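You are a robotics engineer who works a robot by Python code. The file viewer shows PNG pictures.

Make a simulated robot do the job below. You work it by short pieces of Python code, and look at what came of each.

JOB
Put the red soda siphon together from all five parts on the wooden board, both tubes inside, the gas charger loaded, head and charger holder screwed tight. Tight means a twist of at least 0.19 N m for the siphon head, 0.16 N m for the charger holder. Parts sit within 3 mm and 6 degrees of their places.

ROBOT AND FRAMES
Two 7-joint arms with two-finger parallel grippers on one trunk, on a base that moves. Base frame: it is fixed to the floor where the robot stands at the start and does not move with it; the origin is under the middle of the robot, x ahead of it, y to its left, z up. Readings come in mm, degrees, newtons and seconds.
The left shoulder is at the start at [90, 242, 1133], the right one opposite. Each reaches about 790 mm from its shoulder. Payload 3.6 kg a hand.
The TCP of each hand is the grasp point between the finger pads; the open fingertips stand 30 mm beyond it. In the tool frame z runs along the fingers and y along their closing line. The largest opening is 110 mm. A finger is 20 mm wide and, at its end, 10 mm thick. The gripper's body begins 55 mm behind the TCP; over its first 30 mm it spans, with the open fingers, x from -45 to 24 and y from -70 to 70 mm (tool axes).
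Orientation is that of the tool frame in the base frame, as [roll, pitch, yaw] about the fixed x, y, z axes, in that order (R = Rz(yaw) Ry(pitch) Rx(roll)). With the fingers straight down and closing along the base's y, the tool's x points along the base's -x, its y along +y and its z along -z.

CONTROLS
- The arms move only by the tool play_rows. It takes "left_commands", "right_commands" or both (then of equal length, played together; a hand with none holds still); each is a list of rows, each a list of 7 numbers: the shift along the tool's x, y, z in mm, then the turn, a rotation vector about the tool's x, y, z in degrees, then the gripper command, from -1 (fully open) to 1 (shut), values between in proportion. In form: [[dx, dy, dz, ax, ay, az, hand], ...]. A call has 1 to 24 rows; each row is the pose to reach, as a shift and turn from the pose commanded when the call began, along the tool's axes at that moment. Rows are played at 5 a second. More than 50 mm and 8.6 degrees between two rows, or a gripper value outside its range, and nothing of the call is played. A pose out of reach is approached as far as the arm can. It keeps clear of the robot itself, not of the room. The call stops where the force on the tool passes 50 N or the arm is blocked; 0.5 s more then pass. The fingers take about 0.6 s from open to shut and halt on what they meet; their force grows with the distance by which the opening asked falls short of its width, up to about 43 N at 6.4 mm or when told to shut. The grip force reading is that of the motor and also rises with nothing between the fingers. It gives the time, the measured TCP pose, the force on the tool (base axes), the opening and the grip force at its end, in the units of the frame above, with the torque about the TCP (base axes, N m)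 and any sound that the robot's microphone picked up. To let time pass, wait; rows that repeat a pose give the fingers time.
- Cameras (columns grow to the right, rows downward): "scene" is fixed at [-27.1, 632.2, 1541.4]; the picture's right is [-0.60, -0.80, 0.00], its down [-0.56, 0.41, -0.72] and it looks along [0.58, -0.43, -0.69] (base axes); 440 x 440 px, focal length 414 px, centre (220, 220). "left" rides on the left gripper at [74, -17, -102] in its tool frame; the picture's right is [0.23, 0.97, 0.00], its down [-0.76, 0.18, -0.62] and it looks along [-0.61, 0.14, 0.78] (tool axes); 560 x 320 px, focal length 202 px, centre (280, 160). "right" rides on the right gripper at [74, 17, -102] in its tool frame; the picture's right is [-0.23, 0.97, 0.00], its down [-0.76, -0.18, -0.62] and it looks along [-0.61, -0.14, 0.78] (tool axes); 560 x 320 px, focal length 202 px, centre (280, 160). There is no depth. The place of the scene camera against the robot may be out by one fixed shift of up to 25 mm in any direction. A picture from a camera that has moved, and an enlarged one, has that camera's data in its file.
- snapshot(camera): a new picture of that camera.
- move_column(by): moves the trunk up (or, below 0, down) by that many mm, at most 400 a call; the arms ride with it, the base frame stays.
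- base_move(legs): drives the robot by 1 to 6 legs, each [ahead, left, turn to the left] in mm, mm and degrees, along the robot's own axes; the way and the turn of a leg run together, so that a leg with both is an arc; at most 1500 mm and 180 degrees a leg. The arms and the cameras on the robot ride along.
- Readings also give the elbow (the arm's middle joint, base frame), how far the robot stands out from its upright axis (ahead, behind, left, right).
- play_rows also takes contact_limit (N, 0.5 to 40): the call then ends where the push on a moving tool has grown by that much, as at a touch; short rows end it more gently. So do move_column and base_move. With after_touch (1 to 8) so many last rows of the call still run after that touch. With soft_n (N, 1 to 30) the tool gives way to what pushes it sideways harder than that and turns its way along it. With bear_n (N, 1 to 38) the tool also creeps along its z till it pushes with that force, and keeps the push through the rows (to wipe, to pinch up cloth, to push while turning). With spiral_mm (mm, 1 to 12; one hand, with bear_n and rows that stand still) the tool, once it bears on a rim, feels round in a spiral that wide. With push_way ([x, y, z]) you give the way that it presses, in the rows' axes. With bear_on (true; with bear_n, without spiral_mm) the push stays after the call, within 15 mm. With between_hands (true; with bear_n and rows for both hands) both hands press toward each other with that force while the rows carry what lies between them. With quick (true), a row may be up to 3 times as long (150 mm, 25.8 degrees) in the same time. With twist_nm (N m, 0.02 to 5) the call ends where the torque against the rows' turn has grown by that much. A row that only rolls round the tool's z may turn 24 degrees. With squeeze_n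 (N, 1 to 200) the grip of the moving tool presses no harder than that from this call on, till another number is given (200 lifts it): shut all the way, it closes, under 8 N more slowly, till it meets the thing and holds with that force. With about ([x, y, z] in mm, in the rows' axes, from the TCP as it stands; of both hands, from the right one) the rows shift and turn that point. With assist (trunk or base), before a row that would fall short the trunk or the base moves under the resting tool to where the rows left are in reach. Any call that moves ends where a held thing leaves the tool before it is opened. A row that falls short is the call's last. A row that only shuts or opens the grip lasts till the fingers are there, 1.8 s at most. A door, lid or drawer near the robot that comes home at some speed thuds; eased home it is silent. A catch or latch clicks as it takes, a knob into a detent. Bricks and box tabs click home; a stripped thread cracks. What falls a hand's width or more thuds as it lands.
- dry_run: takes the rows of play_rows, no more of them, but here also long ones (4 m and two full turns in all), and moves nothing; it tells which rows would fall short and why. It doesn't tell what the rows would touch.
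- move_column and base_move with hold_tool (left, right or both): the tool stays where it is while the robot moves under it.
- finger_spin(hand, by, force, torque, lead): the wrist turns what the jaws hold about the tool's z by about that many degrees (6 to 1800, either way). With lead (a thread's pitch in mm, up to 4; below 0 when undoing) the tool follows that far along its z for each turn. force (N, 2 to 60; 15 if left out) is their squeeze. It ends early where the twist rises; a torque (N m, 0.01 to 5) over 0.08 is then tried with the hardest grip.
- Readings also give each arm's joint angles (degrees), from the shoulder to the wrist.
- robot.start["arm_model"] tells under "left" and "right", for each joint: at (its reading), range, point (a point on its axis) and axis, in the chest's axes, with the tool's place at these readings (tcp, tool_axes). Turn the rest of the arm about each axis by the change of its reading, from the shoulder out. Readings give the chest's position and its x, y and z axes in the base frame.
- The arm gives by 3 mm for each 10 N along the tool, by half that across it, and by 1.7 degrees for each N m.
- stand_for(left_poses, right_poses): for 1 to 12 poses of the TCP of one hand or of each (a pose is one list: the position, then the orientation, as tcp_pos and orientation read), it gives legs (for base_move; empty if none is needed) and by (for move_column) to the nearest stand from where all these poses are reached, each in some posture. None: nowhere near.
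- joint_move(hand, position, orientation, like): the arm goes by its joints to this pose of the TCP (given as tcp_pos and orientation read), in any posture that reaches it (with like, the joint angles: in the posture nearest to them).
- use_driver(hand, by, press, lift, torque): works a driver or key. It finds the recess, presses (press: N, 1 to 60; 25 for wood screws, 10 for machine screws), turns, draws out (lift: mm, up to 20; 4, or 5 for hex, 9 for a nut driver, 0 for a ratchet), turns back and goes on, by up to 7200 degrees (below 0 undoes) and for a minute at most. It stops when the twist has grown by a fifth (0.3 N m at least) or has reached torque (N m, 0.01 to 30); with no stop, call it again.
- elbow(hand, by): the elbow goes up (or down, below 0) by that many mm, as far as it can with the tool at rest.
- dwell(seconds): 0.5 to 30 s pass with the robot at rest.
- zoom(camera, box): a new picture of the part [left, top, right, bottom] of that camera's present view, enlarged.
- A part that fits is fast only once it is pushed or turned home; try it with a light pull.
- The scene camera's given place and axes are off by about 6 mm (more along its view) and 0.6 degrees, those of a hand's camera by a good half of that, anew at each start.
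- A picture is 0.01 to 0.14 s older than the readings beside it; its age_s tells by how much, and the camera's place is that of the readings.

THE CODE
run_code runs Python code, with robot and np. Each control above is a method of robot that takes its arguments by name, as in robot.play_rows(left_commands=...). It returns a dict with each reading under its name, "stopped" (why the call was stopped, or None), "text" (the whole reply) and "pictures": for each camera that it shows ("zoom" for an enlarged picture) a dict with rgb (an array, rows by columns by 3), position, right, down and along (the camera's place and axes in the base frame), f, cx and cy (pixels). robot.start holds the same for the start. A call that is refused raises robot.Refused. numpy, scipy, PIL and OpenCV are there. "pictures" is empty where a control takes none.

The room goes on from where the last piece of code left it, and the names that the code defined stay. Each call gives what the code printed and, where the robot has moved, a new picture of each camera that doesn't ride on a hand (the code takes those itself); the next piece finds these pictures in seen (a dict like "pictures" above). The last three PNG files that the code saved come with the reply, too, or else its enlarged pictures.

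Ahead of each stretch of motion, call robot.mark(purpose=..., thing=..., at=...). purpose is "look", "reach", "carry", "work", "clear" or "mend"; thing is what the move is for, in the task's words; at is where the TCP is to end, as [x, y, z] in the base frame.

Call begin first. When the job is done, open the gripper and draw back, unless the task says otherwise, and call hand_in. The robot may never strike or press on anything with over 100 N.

Request:
begin()

```text
The code runs in /workdir/runs/start0.
time_s: 0.0
left_tcp_pos: [321.7, 470.1, 1192.0]
left_orientation: [179.9, 0.0, 180.0]
left_wrist_force: [0.7, 0.1, -0.1]
left_ft_torque: [0.01, -0.01, 0.02]
left_finger_gap: 110.0
left_finger_force: 0.0
left_joint angles: [128.9, -12.7, 68.9, 105.8, 5.5, 134.3, 26.9]
left_elbow: [362.1, 199.7, 1285.3]
right_tcp_pos: [345.3, 46.5, 1126.4]
right_orientation: [179.9, 0.0, 179.9]
right_wrist_force: [-0.1, 0.4, 0.7]
right_ft_torque: [-0.01, 0.01, -0.01]
right_finger_gap: 110.0
right_finger_force: 0.1
right_joint angles: [130.9, 5.2, -84.0, 101.3, -96.1, 112.5, -118.6]
right_elbow: [358.2, -240.6, 1291.1]
trunk travel left (down, up): [-250.0, 513.0]
robot x, y, heading: [2.8, 0.7, 0.1]
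stands out: [432.0, 270.0, 541.0, 306.0]
chest position: [71.3, 0.3, 1137.0]
chest axes: [[0.9805, 0.0, -0.1965], [0.0, 1.0, -0.0001], [0.1965, 0.0001, 0.9805]]
at 0 s; pictures: scene
```

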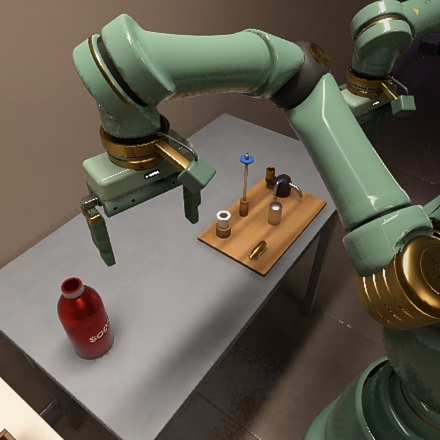

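```python
from PIL import Image
import json
print(robot.start.keys())
print(robot.start['arm_model'])
def save(p,name,scale=1):
    im=Image.fromarray(np.asarray(p['rgb']).astype(np.uint8))
    if scale!=1: im=im.resize((int(im.width*scale),int(im.height*scale)),Image.LANCZOS)
    im.save(name)
def info(p): return {k:(np.round(v,4).tolist() if k!='rgb' else np.shape(v)) for k,v in p.items() if not isinstance(v,str)}
z1=robot.zoom(camera='scene',box=[190,140,335,285])
print(z1['text'])
zb=z1['pictures']['zoom']; print(info(zb)); save(zb,'a.png',2)
l0=robot.snapshot(camera='left')['pictures']['left']; print(info(l0)); save(l0,'b.png',2)
r0=robot.snapshot(camera='right')['pictures']['right']; print(info(r0)); save(r0,'c.png',2)
```

```text
dict_keys(['stopped', 'text', 'time_s', 'left_tcp_pos', 'left_orientation', 'left_wrist_force', 'left_ft_torque', 'left_finger_gap', 'left_finger_force', 'left_joint angles', 'left_elbow', 'right_tcp_pos', 'right_orientation', 'right_wrist_force', 'right_ft_torque', 'right_finger_gap', 'right_finger_force', 'right_joint angles', 'right_elbow', 'trunk travel left (down, up)', 'robot x, y, heading', 'stands out', 'chest position', 'chest axes', 'pictures', 'arm_model'])
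{'left': {'at': [128.94, -12.72, 68.93, 105.76, 5.5, 134.26, 26.93], 'range': [[-66.0, 170.0], [-23.0, 147.0], [-147.0, 147.0], [2.0, 144.0], [-164.0, 164.0], [-164.0, 164.0], [-172.0, 172.0]], 'point': [[19.3, 173.5, 0.2], [19.3, 241.6, 0.2], [90.3, 221.0, 57.6], [254.0, 199.4, 203.5], [249.9, 286.7, 244.9], [197.0, 469.9, 289.3], [207.9, 470.1, 235.4]], 'axis': [[0.0, -1.0, -0.0001], [-0.6289, -0.0001, 0.7775], [-0.7584, 0.2202, -0.6135], [-0.6484, -0.3507, 0.6757], [0.2698, -0.9358, -0.2268], [-0.4831, -0.7733, 0.4107], [-0.1977, -0.0027, 0.9803]], 'slides': [False, False, False, False, False, False, False], 'tcp': [234.6, 470.5, 103.1], 'tool_axes': [[-0.9803, 0.0001, -0.1977], [-0.0004, 1.0, 0.0027], [0.1977, 0.0027, -0.9803]]}, 'right': {'at': [130.94, 5.23, -83.98, 101.28, -96.13, 112.51, -118.62], 'range': [[-66.0, 170.0], [-23.0, 147.0], [-147.0, 147.0], [2.0, 144.0], [-164.0, 164.0], [-164.0, 164.0], [-172.0, 172.0]], 'point': [[19.3, -173.8, 0.1], [19.3, -241.9, 0.1], [89.7, -250.4, 61.3], [253.9, -241.4, 207.9], [261.8, -147.3, 228.1], [233.0, 46.4, 229.8], [243.8, 46.4, 175.8]], 'axis': [[0.0, -1.0, -0.0001], [0.6557, 0.0001, -0.755], [0.7519, -0.0913, 0.6529], [-0.6593, -0.1045, 0.7446], [-0.1473, 0.9891, 0.0083], [-0.6475, 0.4146, -0.6393], [0.1958, 0.0001, -0.9806]], 'slides': [False, False, False, False, False, False, False], 'tcp': [270.2, 46.5, 43.4], 'tool_axes': [[-0.9806, -0.0003, -0.1958], [-0.0003, 1.0, 0.0], [0.1958, 0.0001, -0.9806]]}}
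3.03 times; it has an f, cx and cy of its own
{'position': [-27.1, 632.2, 1541.4], 'right': [-0.5962, -0.8028, 0.0], 'down': [-0.5556, 0.4126, -0.7218], 'along': [0.5795, -0.4303, -0.6921], 'f': 1257.4, 'cx': 91.0, 'cy': 242.8, 'age_s': 0.025, 'rgb': (440, 440, 3)}
{'position': [249.0, 452.7, 1292.7], 'right': [-0.2265, 0.974, 0.0022], 'down': [0.7615, 0.1756, 0.624], 'along': [0.6074, 0.1431, -0.7814], 'f': 202.3, 'cx': 280.0, 'cy': 160.0, 'age_s': 0.051, 'rgb': (320, 560, 3)}
{'position': [271.1, 63.1, 1227.3], 'right': [0.225, 0.9743, -0.0004], 'down': [0.7628, -0.1759, 0.6222], 'along': [0.6062, -0.1404, -0.7829], 'f': 202.3, 'cx': 280.0, 'cy': 160.0, 'age_s': 0.031, 'rgb': (320, 560, 3)}
at 0 s; pictures: a.png, b.png, c.png
```

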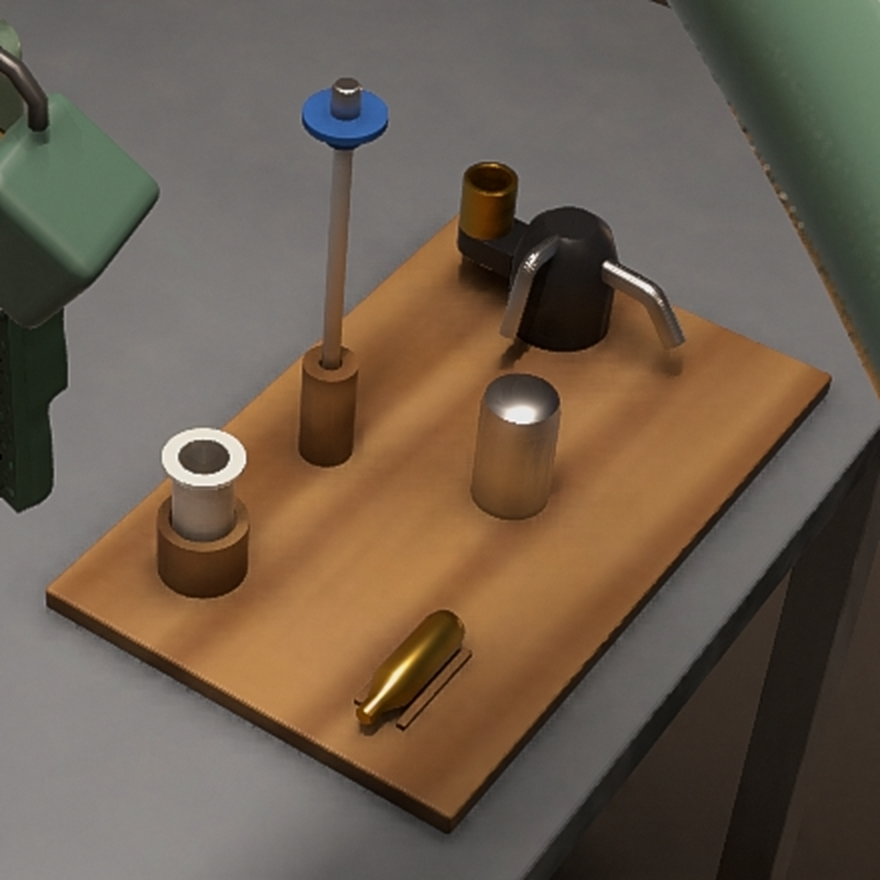

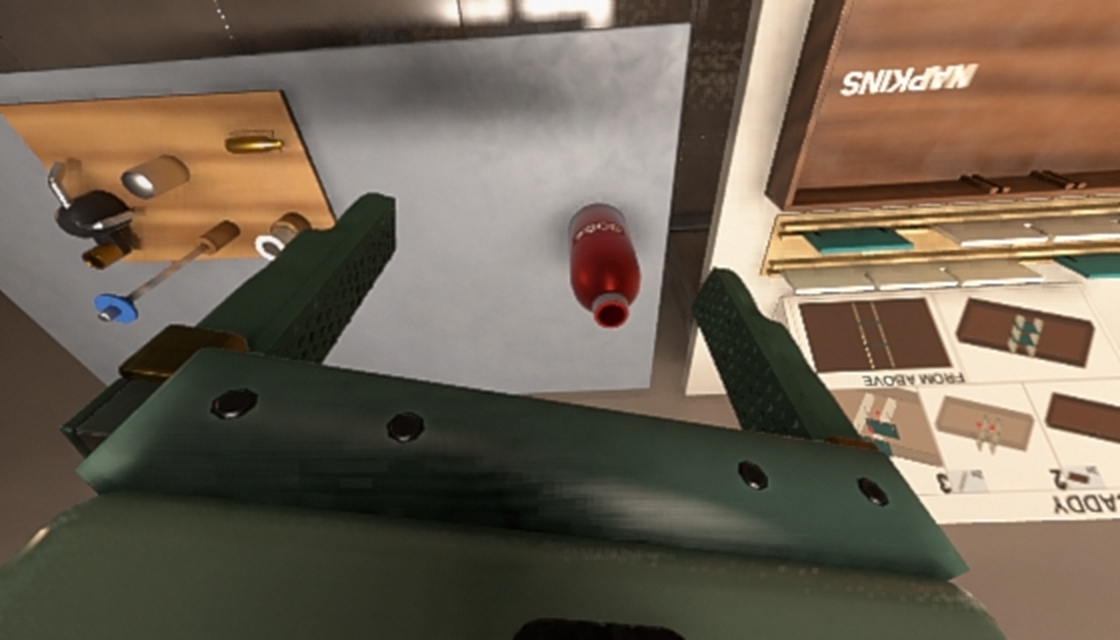

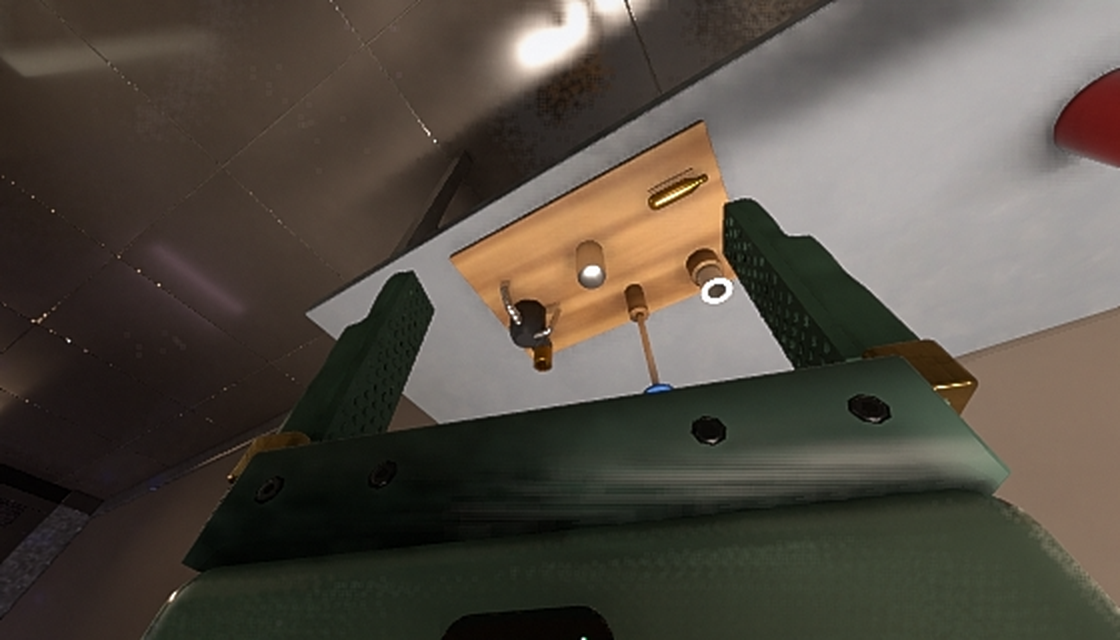

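```python
def Z(cam,box,name=None,scale=1):
    p=robot.zoom(camera=cam,box=box)['pictures']['zoom']
    if name: save(p,name,scale)
    return p
s0=robot.start['pictures']['scene']; print(info(s0))
zs1=Z('scene',[250,155,320,225],'a.png',2); print(info(zs1))
zs2=Z('scene',[200,195,273,268],'b.png',2); print(info(zs2))
zs3=Z('scene',[40,270,135,365],'c.png',2); print(info(zs3))
```

```text
{'position': [-27.1, 632.2, 1541.4], 'right': [-0.5962, -0.8028, 0.0], 'down': [-0.5556, 0.4126, -0.7218], 'along': [0.5795, -0.4303, -0.6921], 'f': 414.4, 'cx': 220.0, 'cy': 220.0, 'age_s': 0.025, 'rgb': (440, 440, 3)}
{'position': [-27.1, 632.2, 1541.4], 'right': [-0.5962, -0.8028, 0.0], 'down': [-0.5556, 0.4126, -0.7218], 'along': [0.5795, -0.4303, -0.6921], 'f': 2604.6, 'cx': -188.6, 'cy': 408.6, 'age_s': 0.025, 'rgb': (440, 440, 3)}
{'position': [-27.1, 632.2, 1541.4], 'right': [-0.5962, -0.8028, 0.0], 'down': [-0.5556, 0.4126, -0.7218], 'along': [0.5795, -0.4303, -0.6921], 'f': 2497.6, 'cx': 120.5, 'cy': 150.7, 'age_s': 0.025, 'rgb': (440, 440, 3)}
{'position': [-27.1, 632.2, 1541.4], 'right': [-0.5962, -0.8028, 0.0], 'down': [-0.5556, 0.4126, -0.7218], 'along': [0.5795, -0.4303, -0.6921], 'f': 1919.2, 'cx': 833.7, 'cy': -231.6, 'age_s': 0.025, 'rgb': (440, 440, 3)}
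at 0 s; pictures: a.png, b.png, c.png
```

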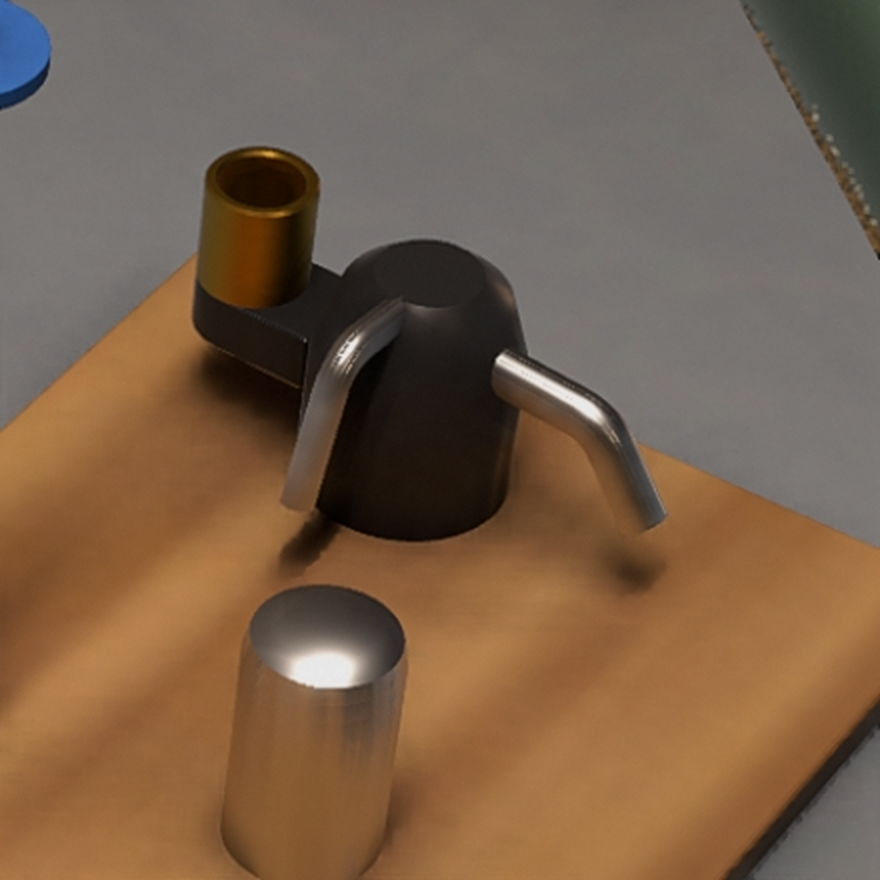

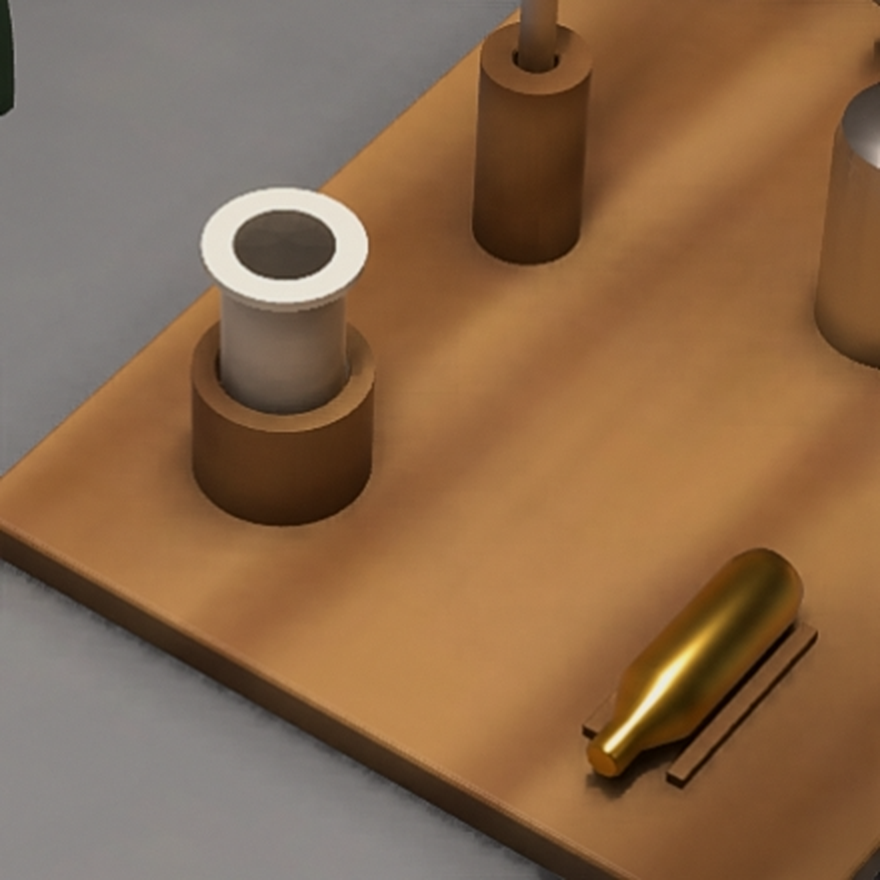

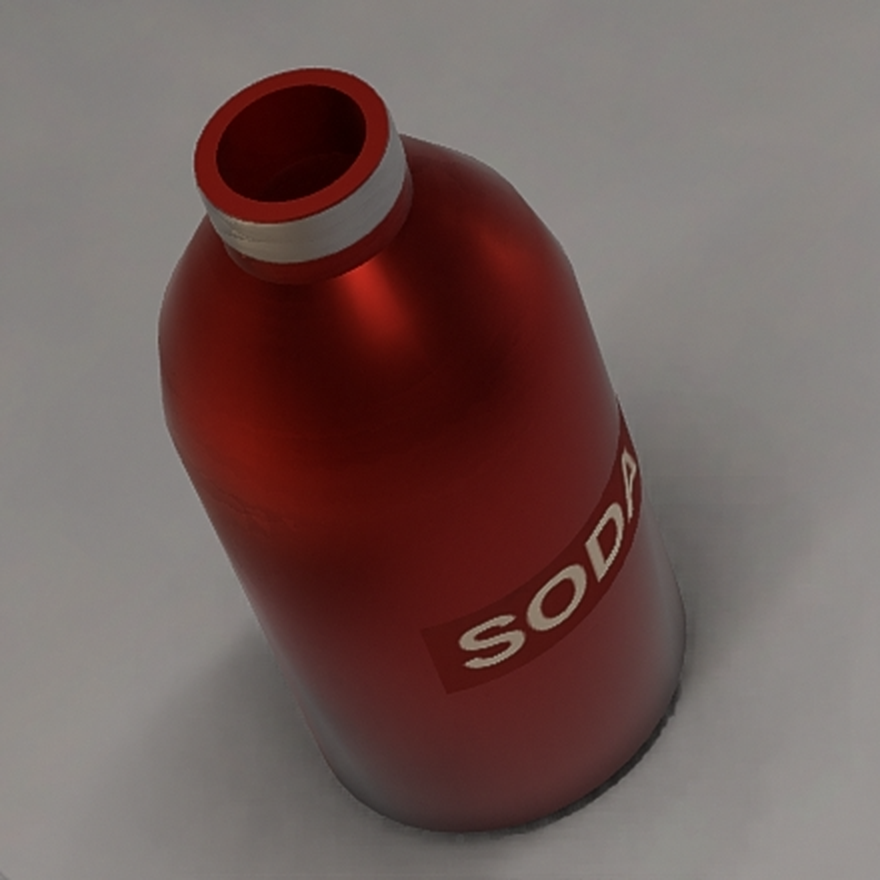

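```python
zr1=Z('right',[220,50,380,200],'a.png',2); print(info(zr1))
zl1=Z('left',[10,40,180,170],'b.png',2); print(info(zl1))
zl2=Z('left',[260,90,350,175],'c.png',2); print(info(zl2))
```

```text
{'position': [271.1, 63.1, 1227.3], 'right': [0.225, 0.9743, -0.0004], 'down': [0.7628, -0.1759, 0.6222], 'along': [0.6062, -0.1404, -0.7829], 'f': 431.6, 'cx': 237.3, 'cy': 234.7, 'age_s': 0.031, 'rgb': (320, 560, 3)}
{'position': [249.0, 452.7, 1292.7], 'right': [-0.2265, 0.974, 0.0022], 'down': [0.7615, 0.1756, 0.624], 'along': [0.6074, 0.1431, -0.7814], 'f': 498.0, 'cx': 689.2, 'cy': 295.4, 'age_s': 0.051, 'rgb': (320, 560, 3)}
{'position': [249.0, 452.7, 1292.7], 'right': [-0.2265, 0.974, 0.0022], 'down': [0.7615, 0.1756, 0.624], 'along': [0.6074, 0.1431, -0.7814], 'f': 761.6, 'cx': 185.9, 'cy': 263.5, 'age_s': 0.051, 'rgb': (320, 560, 3)}
at 0 s; pictures: a.png, b.png, c.png
```

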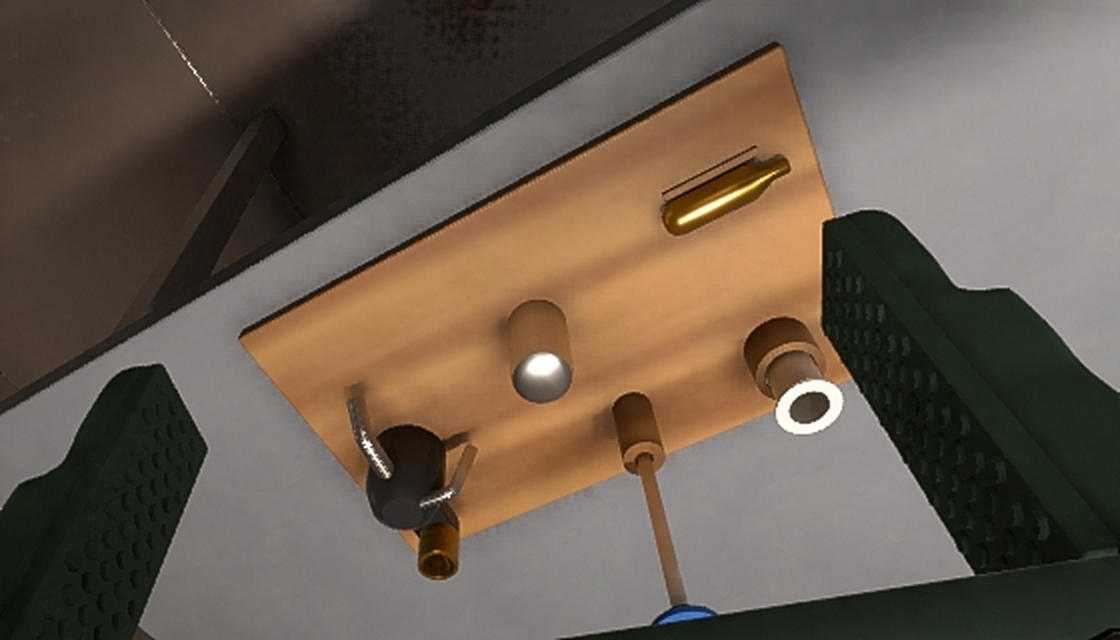

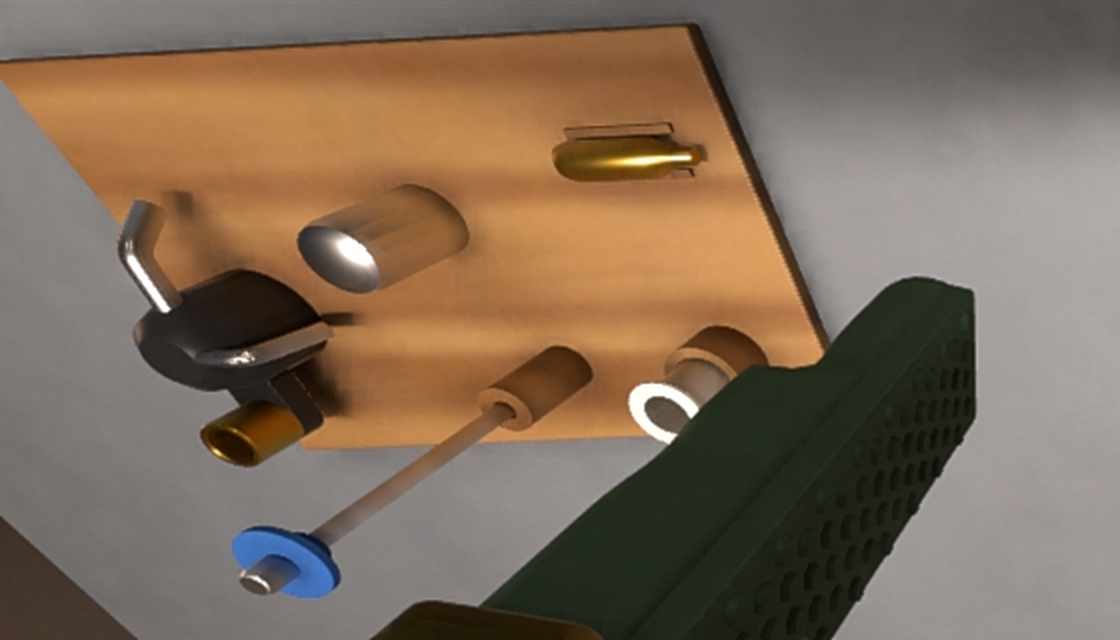

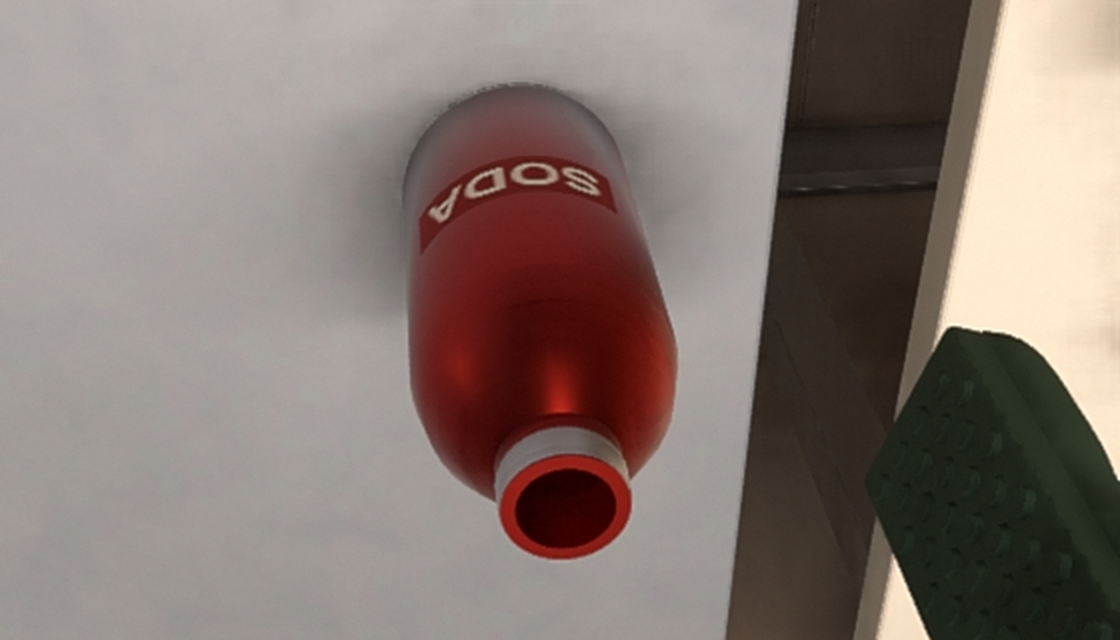

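```python
def ray(p,u,v):
    d=np.array(p['along'])+np.array(p['right'])*(u-p['cx'])/p['f']+np.array(p['down'])*(v-p['cy'])/p['f']
    return np.array(p['position'],float),d/np.linalg.norm(d)
def proj(p,X):
    d=np.array(X,float)-np.array(p['position']); z=d@np.array(p['along'])
    return np.stack([p['cx']+p['f']*(d@np.array(p['right']))/z,p['cy']+p['f']*(d@np.array(p['down']))/z],-1)
def tri(obs):
    A=np.zeros((3,3));b=np.zeros(3);rs=[]
    for p,u,v in obs:
        o,d=ray(p,u,v);M=np.eye(3)-np.outer(d,d);A+=M;b+=M@o;rs.append((o,M))
    X=np.linalg.solve(A,b)
    return X,[round(float(np.linalg.norm(M@(X-o))),1) for o,M in rs]
def onz(p,u,v,z):
    o,d=ray(p,u,v);return o+d*(z-o[2])/d[2]
np.set_printoptions(precision=1,suppress=True)
H=lambda p,u,v:(p,u/2,v/2)
pts={
'corner_near_left':[H(zb,451,822),H(zr1,778,44),H(zl1,688,26)],
'corner_near_right':[H(zb,831,376),H(zr1,241,338)],
'corner_far_left':[H(zb,48,594)],
'mtube_top':[H(zs2,284,245),H(zr1,809,406),H(zl1,667,412)],
'holder_top':[H(zs1,328,632),H(zr1,542,378),H(zl1,337,257)],
'socket_top':[H(zs1,262,180),H(zr1,438,564),H(zl1,229,444)],
'head_top':[H(zs1,428,273),H(zr1,402,506),H(zl1,160,352)],
'riser_top':[H(zb,347,86),H(zl1,254,582)],
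'riser_disc':[H(zb,345,113),H(zl1,285,563)],
'riser_stand_top':[H(zs2,536,58),H(zr1,643,458),H(zl1,504,410)],
'charger_tip':[H(zs2,603,758),H(zr1,788,162),H(zl1,700,155)],
'bottle_top':[H(zs3,292,144),H(zl2,565,507)],
'spout_tip':[H(zs1,650,524),H(zr1,354,398),H(zl1,148,206)],
'lever_tip':[H(zs1,298,507),H(zr1,470,447),H(zl1,330,331)],
}
for k,o in pts.items():
    if len(o)>1:
        print(k,*tri(o), '| hands only', tri(o[1:]) if len(o)>2 else '')
```

```text
corner_near_left [397.1 180.4 785.2] [8.6, 0.5, 8.5] | hands only (array([393.7, 177.2, 796.8]), [0.4, 0.4])
corner_near_right [ 496.5 -133.3  769.8] [1.6, 1.6] | hands only 
mtube_top [558.9 176.4 852.9] [9.5, 0.4, 9.2] | hands only (array([551.6, 172.9, 863.6]), [0.6, 0.6])
holder_top [513.5  44.2 847.6] [9.5, 1.6, 8.2] | hands only (array([507.4,  43.2, 857.6]), [0.2, 0.2])
socket_top [626.8 -39.6 854.4] [10.3, 2.3, 8.3] | hands only (array([618.1, -39.3, 864. ]), [0.9, 0.9])
head_top [579.1 -47.6 853.9] [11.8, 3.4, 9.0] | hands only (array([570.3, -47.6, 863.6]), [1.0, 1.0])
riser_top [ 490.4  181.5 1068.1] [1.5, 1.5] | hands only 
riser_disc [ 491.4  181.1 1057.3] [2.0, 2.0] | hands only 
riser_stand_top [583.9  89.5 841. ] [9.9, 1.0, 9.1] | hands only (array([576. ,  87.7, 852.1]), [1.1, 1.1])
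charger_tip [449.6 181.3 797.8] [7.7, 0.5, 7.5] | hands only (array([445.4, 178.4, 807.6]), [0.4, 0.4])
bottle_top [509.2 573.7 929.8] [1.1, 1.1] | hands only 
spout_tip [526.1 -65.  812.3] [9.6, 2.3, 7.6] | hands only (array([520.1, -64.1, 822.6]), [0.7, 0.7])
lever_tip [577.1  -9.  810.5] [9.4, 1.7, 8.1] | hands only (array([569.9,  -8.7, 821.3]), [1.2, 1.2])
at 0 s; pictures: none, as the robot has not moved
```

```python
from scipy.optimize import least_squares
from scipy.spatial.transform import Rotation as Rot
def corr(p,x):
    q=dict(p); R=Rot.from_rotvec(np.radians(x[3:6])).as_matrix()
    q['position']=np.array(p['position'])+x[:3]
    for k in ('right','down','along'): q[k]=R@np.array(p[k])
    return q
def isscene(p): return abs(p['position'][2]-1541.4)<1
good=[k for k,o in pts.items() if len(o)==3]
HP={k:tri(pts[k][1:])[0] for k in good}
def res(x):
    r=[]
    for k in good:
        p,u,v=pts[k][0]; o,d=ray(corr(p,x),u,v); w=HP[k]-o; r+=list(w-d*(w@d))
    for k in ['bottle_top','riser_top','riser_disc','corner_near_right']:
        (p,u,v),b=pts[k]; r+=[tri([(corr(p,x),u,v),b])[1][0]]
    return np.r_[r,x[:3]/15,x[3:]/0.5]
sol=least_squares(res,np.zeros(6)); SX=sol.x; print(SX,np.round(sol.fun,1))
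SC=lambda p:corr(p,SX)
for k,o in pts.items():
    if len(o)>1:
        o2=[(SC(p) if isscene(p) else p,u,v) for p,u,v in o]
        print(k,*tri(o2))
```

```text
[  3.9 -14.3  -2.4   0.   -0.3  -0.6] [ 0.4 -0.6  0.6 -0.3 -0.3 -0.1  0.3 -0.1  0.3 -0.2  0.4 -0.6 -2.8 -1.9
 -0.6  0.3 -0.2  0.4 -0.2  1.5 -1.   1.5  0.3  0.8  1.1  0.9  0.2  1.1
  0.6  0.5  1.4  0.3 -1.  -0.2  0.  -0.7 -1.3]
corner_near_left [393.8 177.3 796. ] [0.5, 0.2, 0.7]
corner_near_right [ 476.3 -118.8  804.7] [1.4, 1.4]
mtube_top [551.8 173.  863.5] [0.3, 0.7, 0.5]
holder_top [507.4  43.2 857.4] [0.2, 0.3, 0.1]
socket_top [618.  -39.3 864.4] [0.4, 1.1, 0.7]
head_top [571.7 -47.4 863.2] [2.2, 1.9, 1.1]
riser_top [575.8  86.6 990.6] [0.6, 0.6]
riser_disc [580.1  83.1 974.2] [0.5, 0.5]
riser_stand_top [576.   87.7 851.8] [0.3, 0.9, 1.2]
charger_tip [445.  178.1 808.9] [0.9, 0.5, 0.9]
bottle_top [476.1 558.3 975.7] [1.1, 1.1]
spout_tip [519.9 -64.5 822. ] [1.1, 0.3, 1.2]
lever_tip [569.3  -8.8 821.5] [0.9, 0.9, 1.6]
at 0 s; pictures: none, as the robot has not moved
```

```python
zl3=Z('left',[280,0,460,110],'a.png',2)
zs4=Z('scene',[0,220,220,440],'b.png',2)
zr2=Z('right',[470,0,560,100],'c.png',2)
print('table near-left corner', tri([H(l0,690,22),(SC(s0),130,445)]))
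for z in (780,787,795):
    print(z,'L near-left',onz(l0,345,11,z),'far-left',onz(l0,325,193.5,z),'near edge',onz(l0,0,36,z),'R near-right',onz(r0,153,158,z), 'S far right',onz(SC(s0),226,114,z),'S far left',onz(SC(s0),0,269,z),onz(SC(s0),0,330,z),onz(SC(s0),122,440,z))
print('board bottom corner',tri([H(SC(zb),451,832),H(zl1,697,24)]))
for z in (750,800,850):
    print('other table',z,onz(l0,343,197,z),onz(l0,380,0,z),onz(SC(s0),0,376,z),onz(SC(s0),65,440,z))
```

```text
table near-left corner (array([244.9, 585.8, 819.9]), [10.2, 10.2])
780 L near-left [238.2 587.8 780. ] far-left [765.9 746.9 780. ] near edge [ 448.5 -124.   780. ] R near-right [ 530.5 -362.4  780. ] S far right [1046.9 -219.3  780. ] S far left [797.4 652.8 780. ] [628.4 701.8 780. ] [282.1 599.5 780. ]
787 L near-left [238.3 585.9 787. ] far-left [758.8 742.9 787. ] near edge [ 445.8 -116.1  787. ] R near-right [ 526.4 -355.7  787. ] S far right [1037.  -211.6  787. ] S far left [789.8 652.5 787. ] [622.3 701.  787. ] [279.3 599.7 787. ]
795 L near-left [238.5 583.8 795. ] far-left [750.8 738.3 795. ] near edge [ 442.7 -107.1  795. ] R near-right [ 521.8 -348.1  795. ] S far right [1025.7 -202.8  795. ] S far left [781.2 652.1 795. ] [615.5 700.1 795. ] [276.1 599.9 795. ]
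board bottom corner (array([395.6, 174.9, 785.6]), [0.1, 0.1])
other table 750 [799.5 842.3 750. ] [203.5 659.6 750. ] [547.4 736.  750. ] [355.6 679.4 750. ]
other table 800 [748.8 806.4 800. ] [207.7 640.6 800. ] [511.3 728.5 800. ] [331.6 675.5 800. ]
other table 850 [698.  770.5 850. ] [211.9 621.5 850. ] [475.1 721.1 850. ] [307.6 671.6 850. ]
at 0 s; pictures: a.png, b.png, c.png
```

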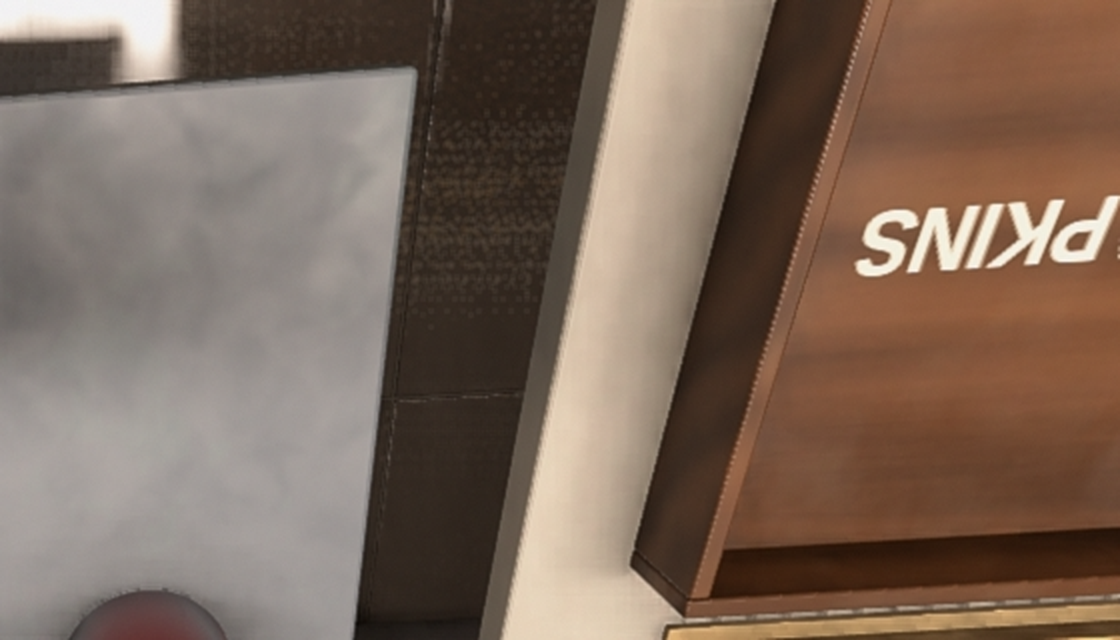

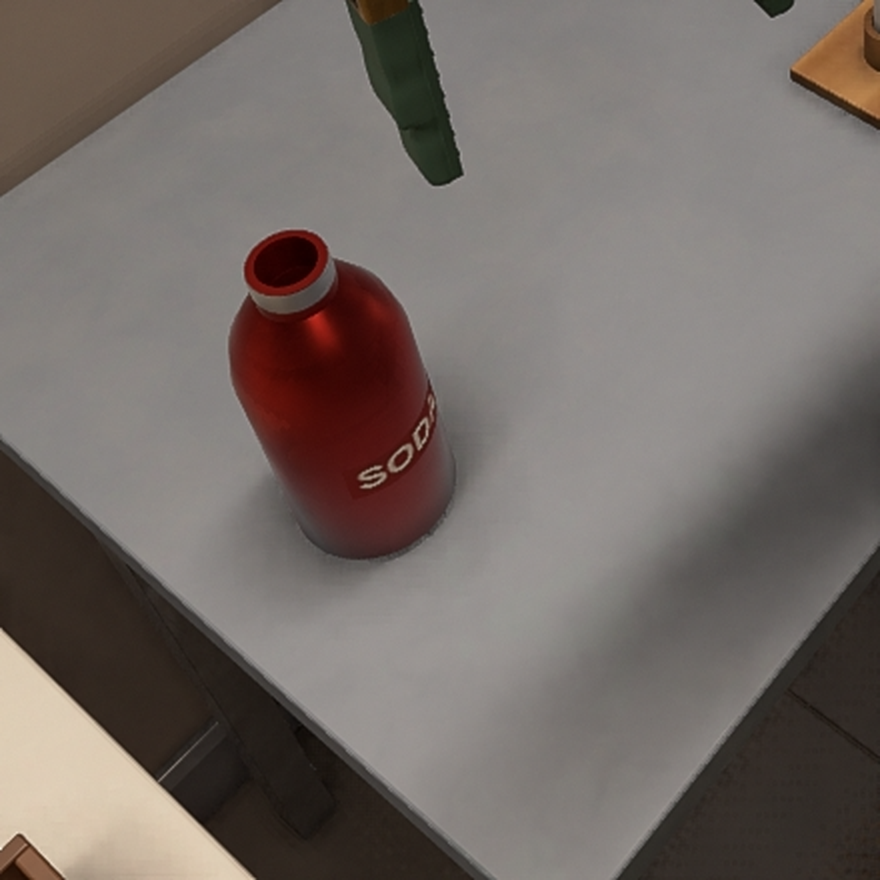

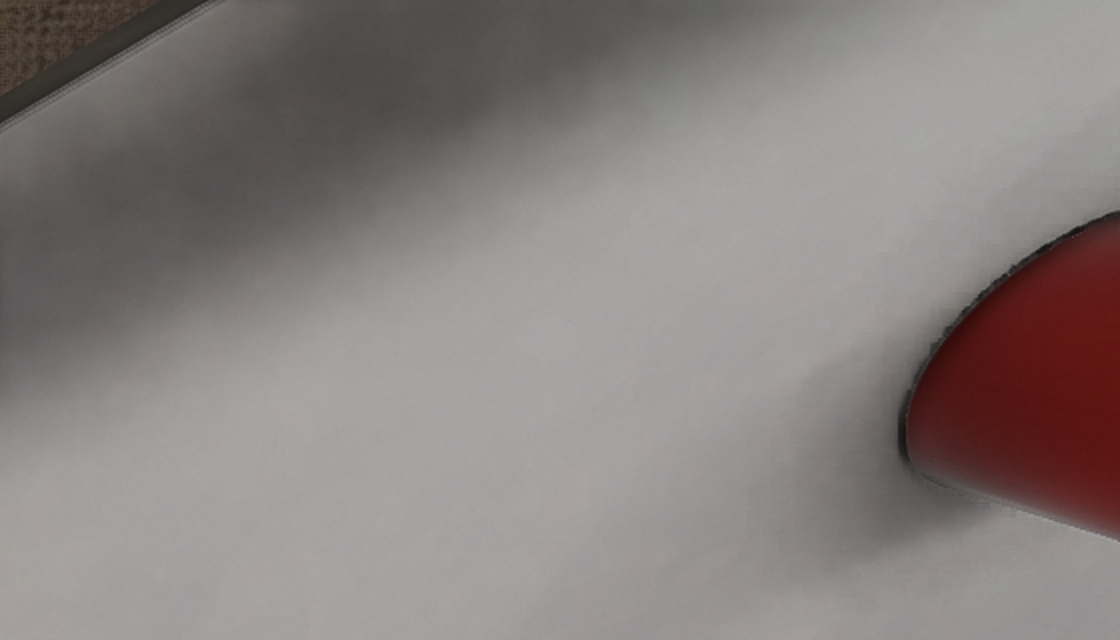

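```python
zs5=Z('scene',[240,240,440,440],None); im=np.clip((np.asarray(zs5['rgb'])/255.)**0.6*255,0,255); save({'rgb':im},'a.png',2)
zl4=Z('left',[330,0,560,270],'b.png',2)
def circ(c,r,n=90,axis=(0,0,1)):
    a=np.linspace(0,2*np.pi,n); ax=np.array(axis,float);ax/=np.linalg.norm(ax)
    e1=np.cross(ax,[0,1,0.01]);e1/=np.linalg.norm(e1);e2=np.cross(ax,e1)
    return np.array(c)+r*(np.outer(np.cos(a),e1)+np.outer(np.sin(a),e2))
def fitcirc(p,uv,z):
    P=np.array([onz(p,u/2,v/2,z)[:2] for u,v in uv])
    A=np.c_[2*P,np.ones(len(P))];s=np.linalg.lstsq(A,(P**2).sum(1),rcond=None)[0]
    return np.r_[s[:2],np.sqrt(s[2]+s[0]**2+s[1]**2)]
print('base S',fitcirc(SC(zs3),[(330,770),(380,812),(460,832),(550,817),(630,762),(680,690),(684,620)],787))
print('base L',fitcirc(zl2,[(403,185),(418,138),(460,100),(520,84),(575,98),(615,140)],787))
print('base R',fitcirc(zr2,[(1110,216),(1040,252),(970,310),(920,375),(905,430),(915,468)],787))
for z in (965,975,985,995):
    print(z,'rim S',fitcirc(SC(zs3),[(195,160),(230,100),(315,68),(375,90),(388,130),(345,200),(270,222),(215,205)],z),'rim L',fitcirc(zl2,[(499,505),(565,455),(631,505),(565,559)],z),'bore',fitcirc(zl2,[(515,508),(565,468),(616,508),(565,548)],z))
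print(SC(s0)['position'])
for x,y in [(270,0),(0,270),(0,0),(200,200),(300,0)]:
    print((x,y),[proj(SC(zs5),[x,y,z])*2 for z in (0,200,400,786)])
```

```text
base S [479.  557.7  39.4]
base L [479.1 559.8  39.9]
base R [474.6 562.8  38.9]
965 rim S [484.  556.9  17.7] rim L [485.6 562.5  18. ] bore [485.7 562.7  13.8]
975 rim S [475.2 558.   17.4] rim L [478.4 559.2  17.5] bore [478.4 559.4  13.4]
985 rim S [466.3 559.   17.1] rim L [471.1 555.8  16.9] bore [471.2 556.   13. ]
995 rim S [457.5 560.1  16.8] rim L [463.9 552.5  16.4] bore [464.  552.7  12.6]
[ -23.2  617.9 1539. ]
(270, 0) [array([301.2, 758.9]), array([339.6, 650.4]), array([386.7, 517.6]), array([515.7, 153.1])]
(0, 270) [array([ 311.6, 1336.2]), array([ 361. , 1273.6]), array([ 424.7, 1192.8]), array([620.2, 944.7])]
(0, 0) [array([ 568.3, 1057.7]), array([642.2, 969.4]), array([735.1, 858.2]), array([1004.8,  535.7])]
(200, 200) [array([ 182.2, 1000. ]), array([211.3, 907.3]), array([247.7, 791.2]), array([352. , 458.3])]
(300, 0) [array([275. , 729.4]), array([310.3, 619.4]), array([353.4, 485. ]), array([471. , 118.2])]
at 0 s; pictures: a.png, b.png
```

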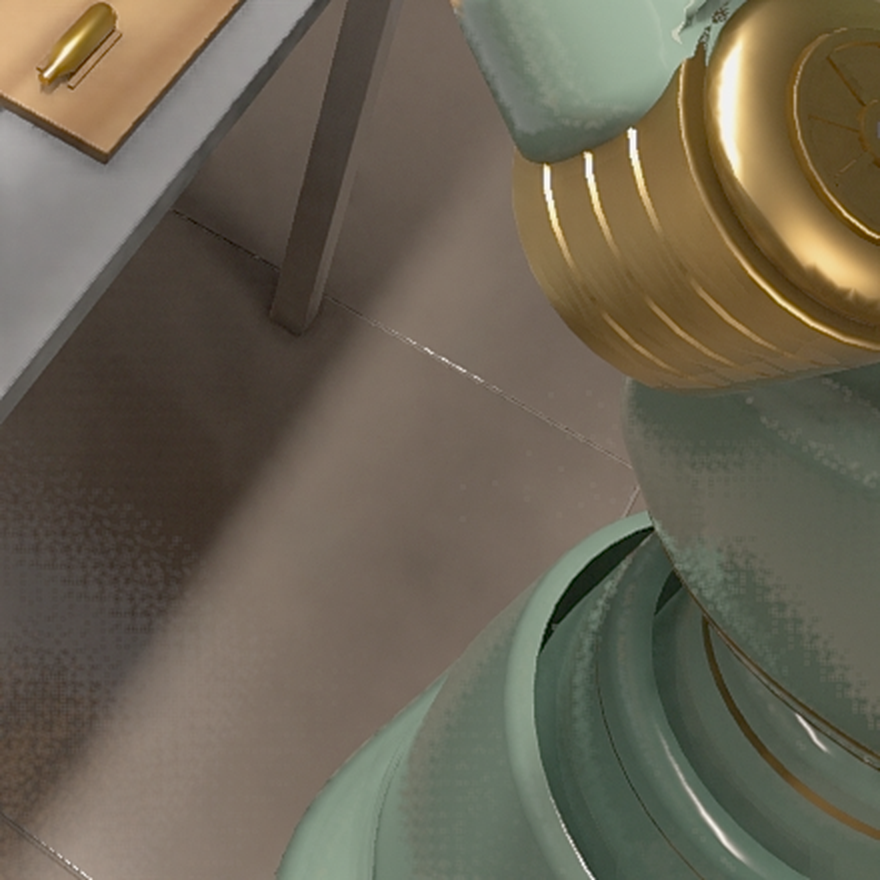

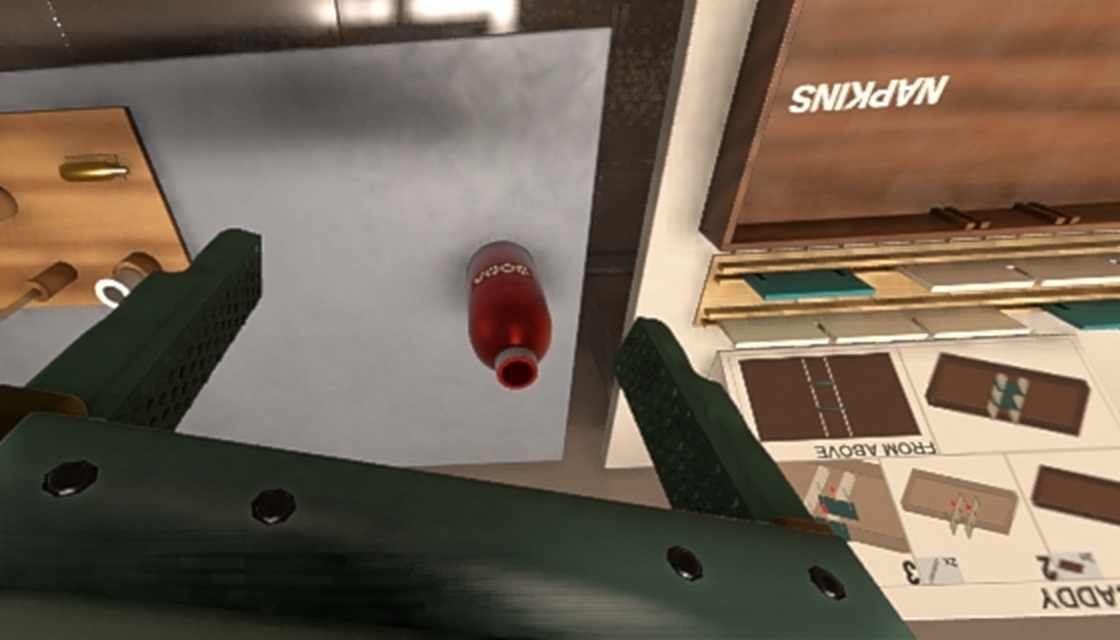

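```python
zs6=Z('scene',[225,145,270,190],'a.png',2)
zr3=Z('right',[240,135,300,190],'b.png',2)
zl5=Z('left',[15,70,95,140],'c.png',2)
def width(p,a,b,X):
    # apparent width of something at X between pixels a and b (2x pictures)
    o,d1=ray(p,a[0]/2,a[1]/2);o,d2=ray(p,b[0]/2,b[1]/2)
    return np.linalg.norm(np.array(X)-o)*np.arccos(d1@d2)
def hz(p,u,v,xy):
    # height on the vertical through xy that pixel (2x) is nearest to
    zz=np.arange(700,1300,0.1);P=proj(p,np.c_[np.full(len(zz),xy[0]),np.full(len(zz),xy[1]),zz])
    e=np.hypot(P[:,0]-u/2,P[:,1]-v/2);return zz[e.argmin()],e.min()
print('flange',fitcirc(SC(zs2),[(201,245),(284,187),(369,245),(284,303)],863.5),'bore',fitcirc(SC(zs2),[(233,245),(284,210),(336,245),(284,279)],863.5))
print('mtube dia',width(SC(zs2),(221,340),(346,340),[552,173,840]),'ring',width(SC(zs2),(192,400),(375,400),[552,173,815]),hz(SC(zs2),284,368,(551.8,173)),hz(SC(zs2),282,462,(551.8,173)))
print('riser dia',width(SC(zs2),(519,20),(556,20),[576,88,860]))
print('holder dia',width(SC(zs1),(234,700),(405,705),[507,43,840]),'socket',width(SC(zs1),(204,185),(320,185),[618,-39,864]),'bore',width(SC(zs1),(217,180),(307,180),[618,-39,864]))
print('head dia',width(SC(zs1),(305,450),(516,465),[571,-47,815]),'top flat',width(SC(zs1),(372,273),(485,273),[571,-47,863]))
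print('charger dia',width(SC(zs2),(668,615),(745,678),[450,150,807]),'neck',width(SC(zs2),(588,745),(622,772),[445,178,807]))
print('charger rear',onz(zr1,665/2,222/2,807),onz(zl1,553/2,161/2,807),'tip',onz(zr1,788/2,162/2,807),onz(zl1,700/2,155/2,807))
```

```text
flange [552.1 172.8  16.8] bore [552.2 172.9  10.2]
mtube dia 25.236171883499658 ring 37.577682386326764 (np.float64(829.6000000000295), np.float64(0.20683023458202832)) (np.float64(802.4000000000233), np.float64(1.0490583708081367))
riser dia 7.732111626070326
holder dia 33.83366771922332 socket 24.81875131238403 bore 19.25406426149444
head dia 45.52620168365238 top flat 23.583173155186582
charger dia 19.440959988884494 neck 8.353481195713181
charger rear [462.3 117.7 807. ] [464.3 111.3 807. ] tip [445.2 178.6 807. ] [446.1 178.  807. ]
at 0 s; pictures: a.png, b.png, c.png
```

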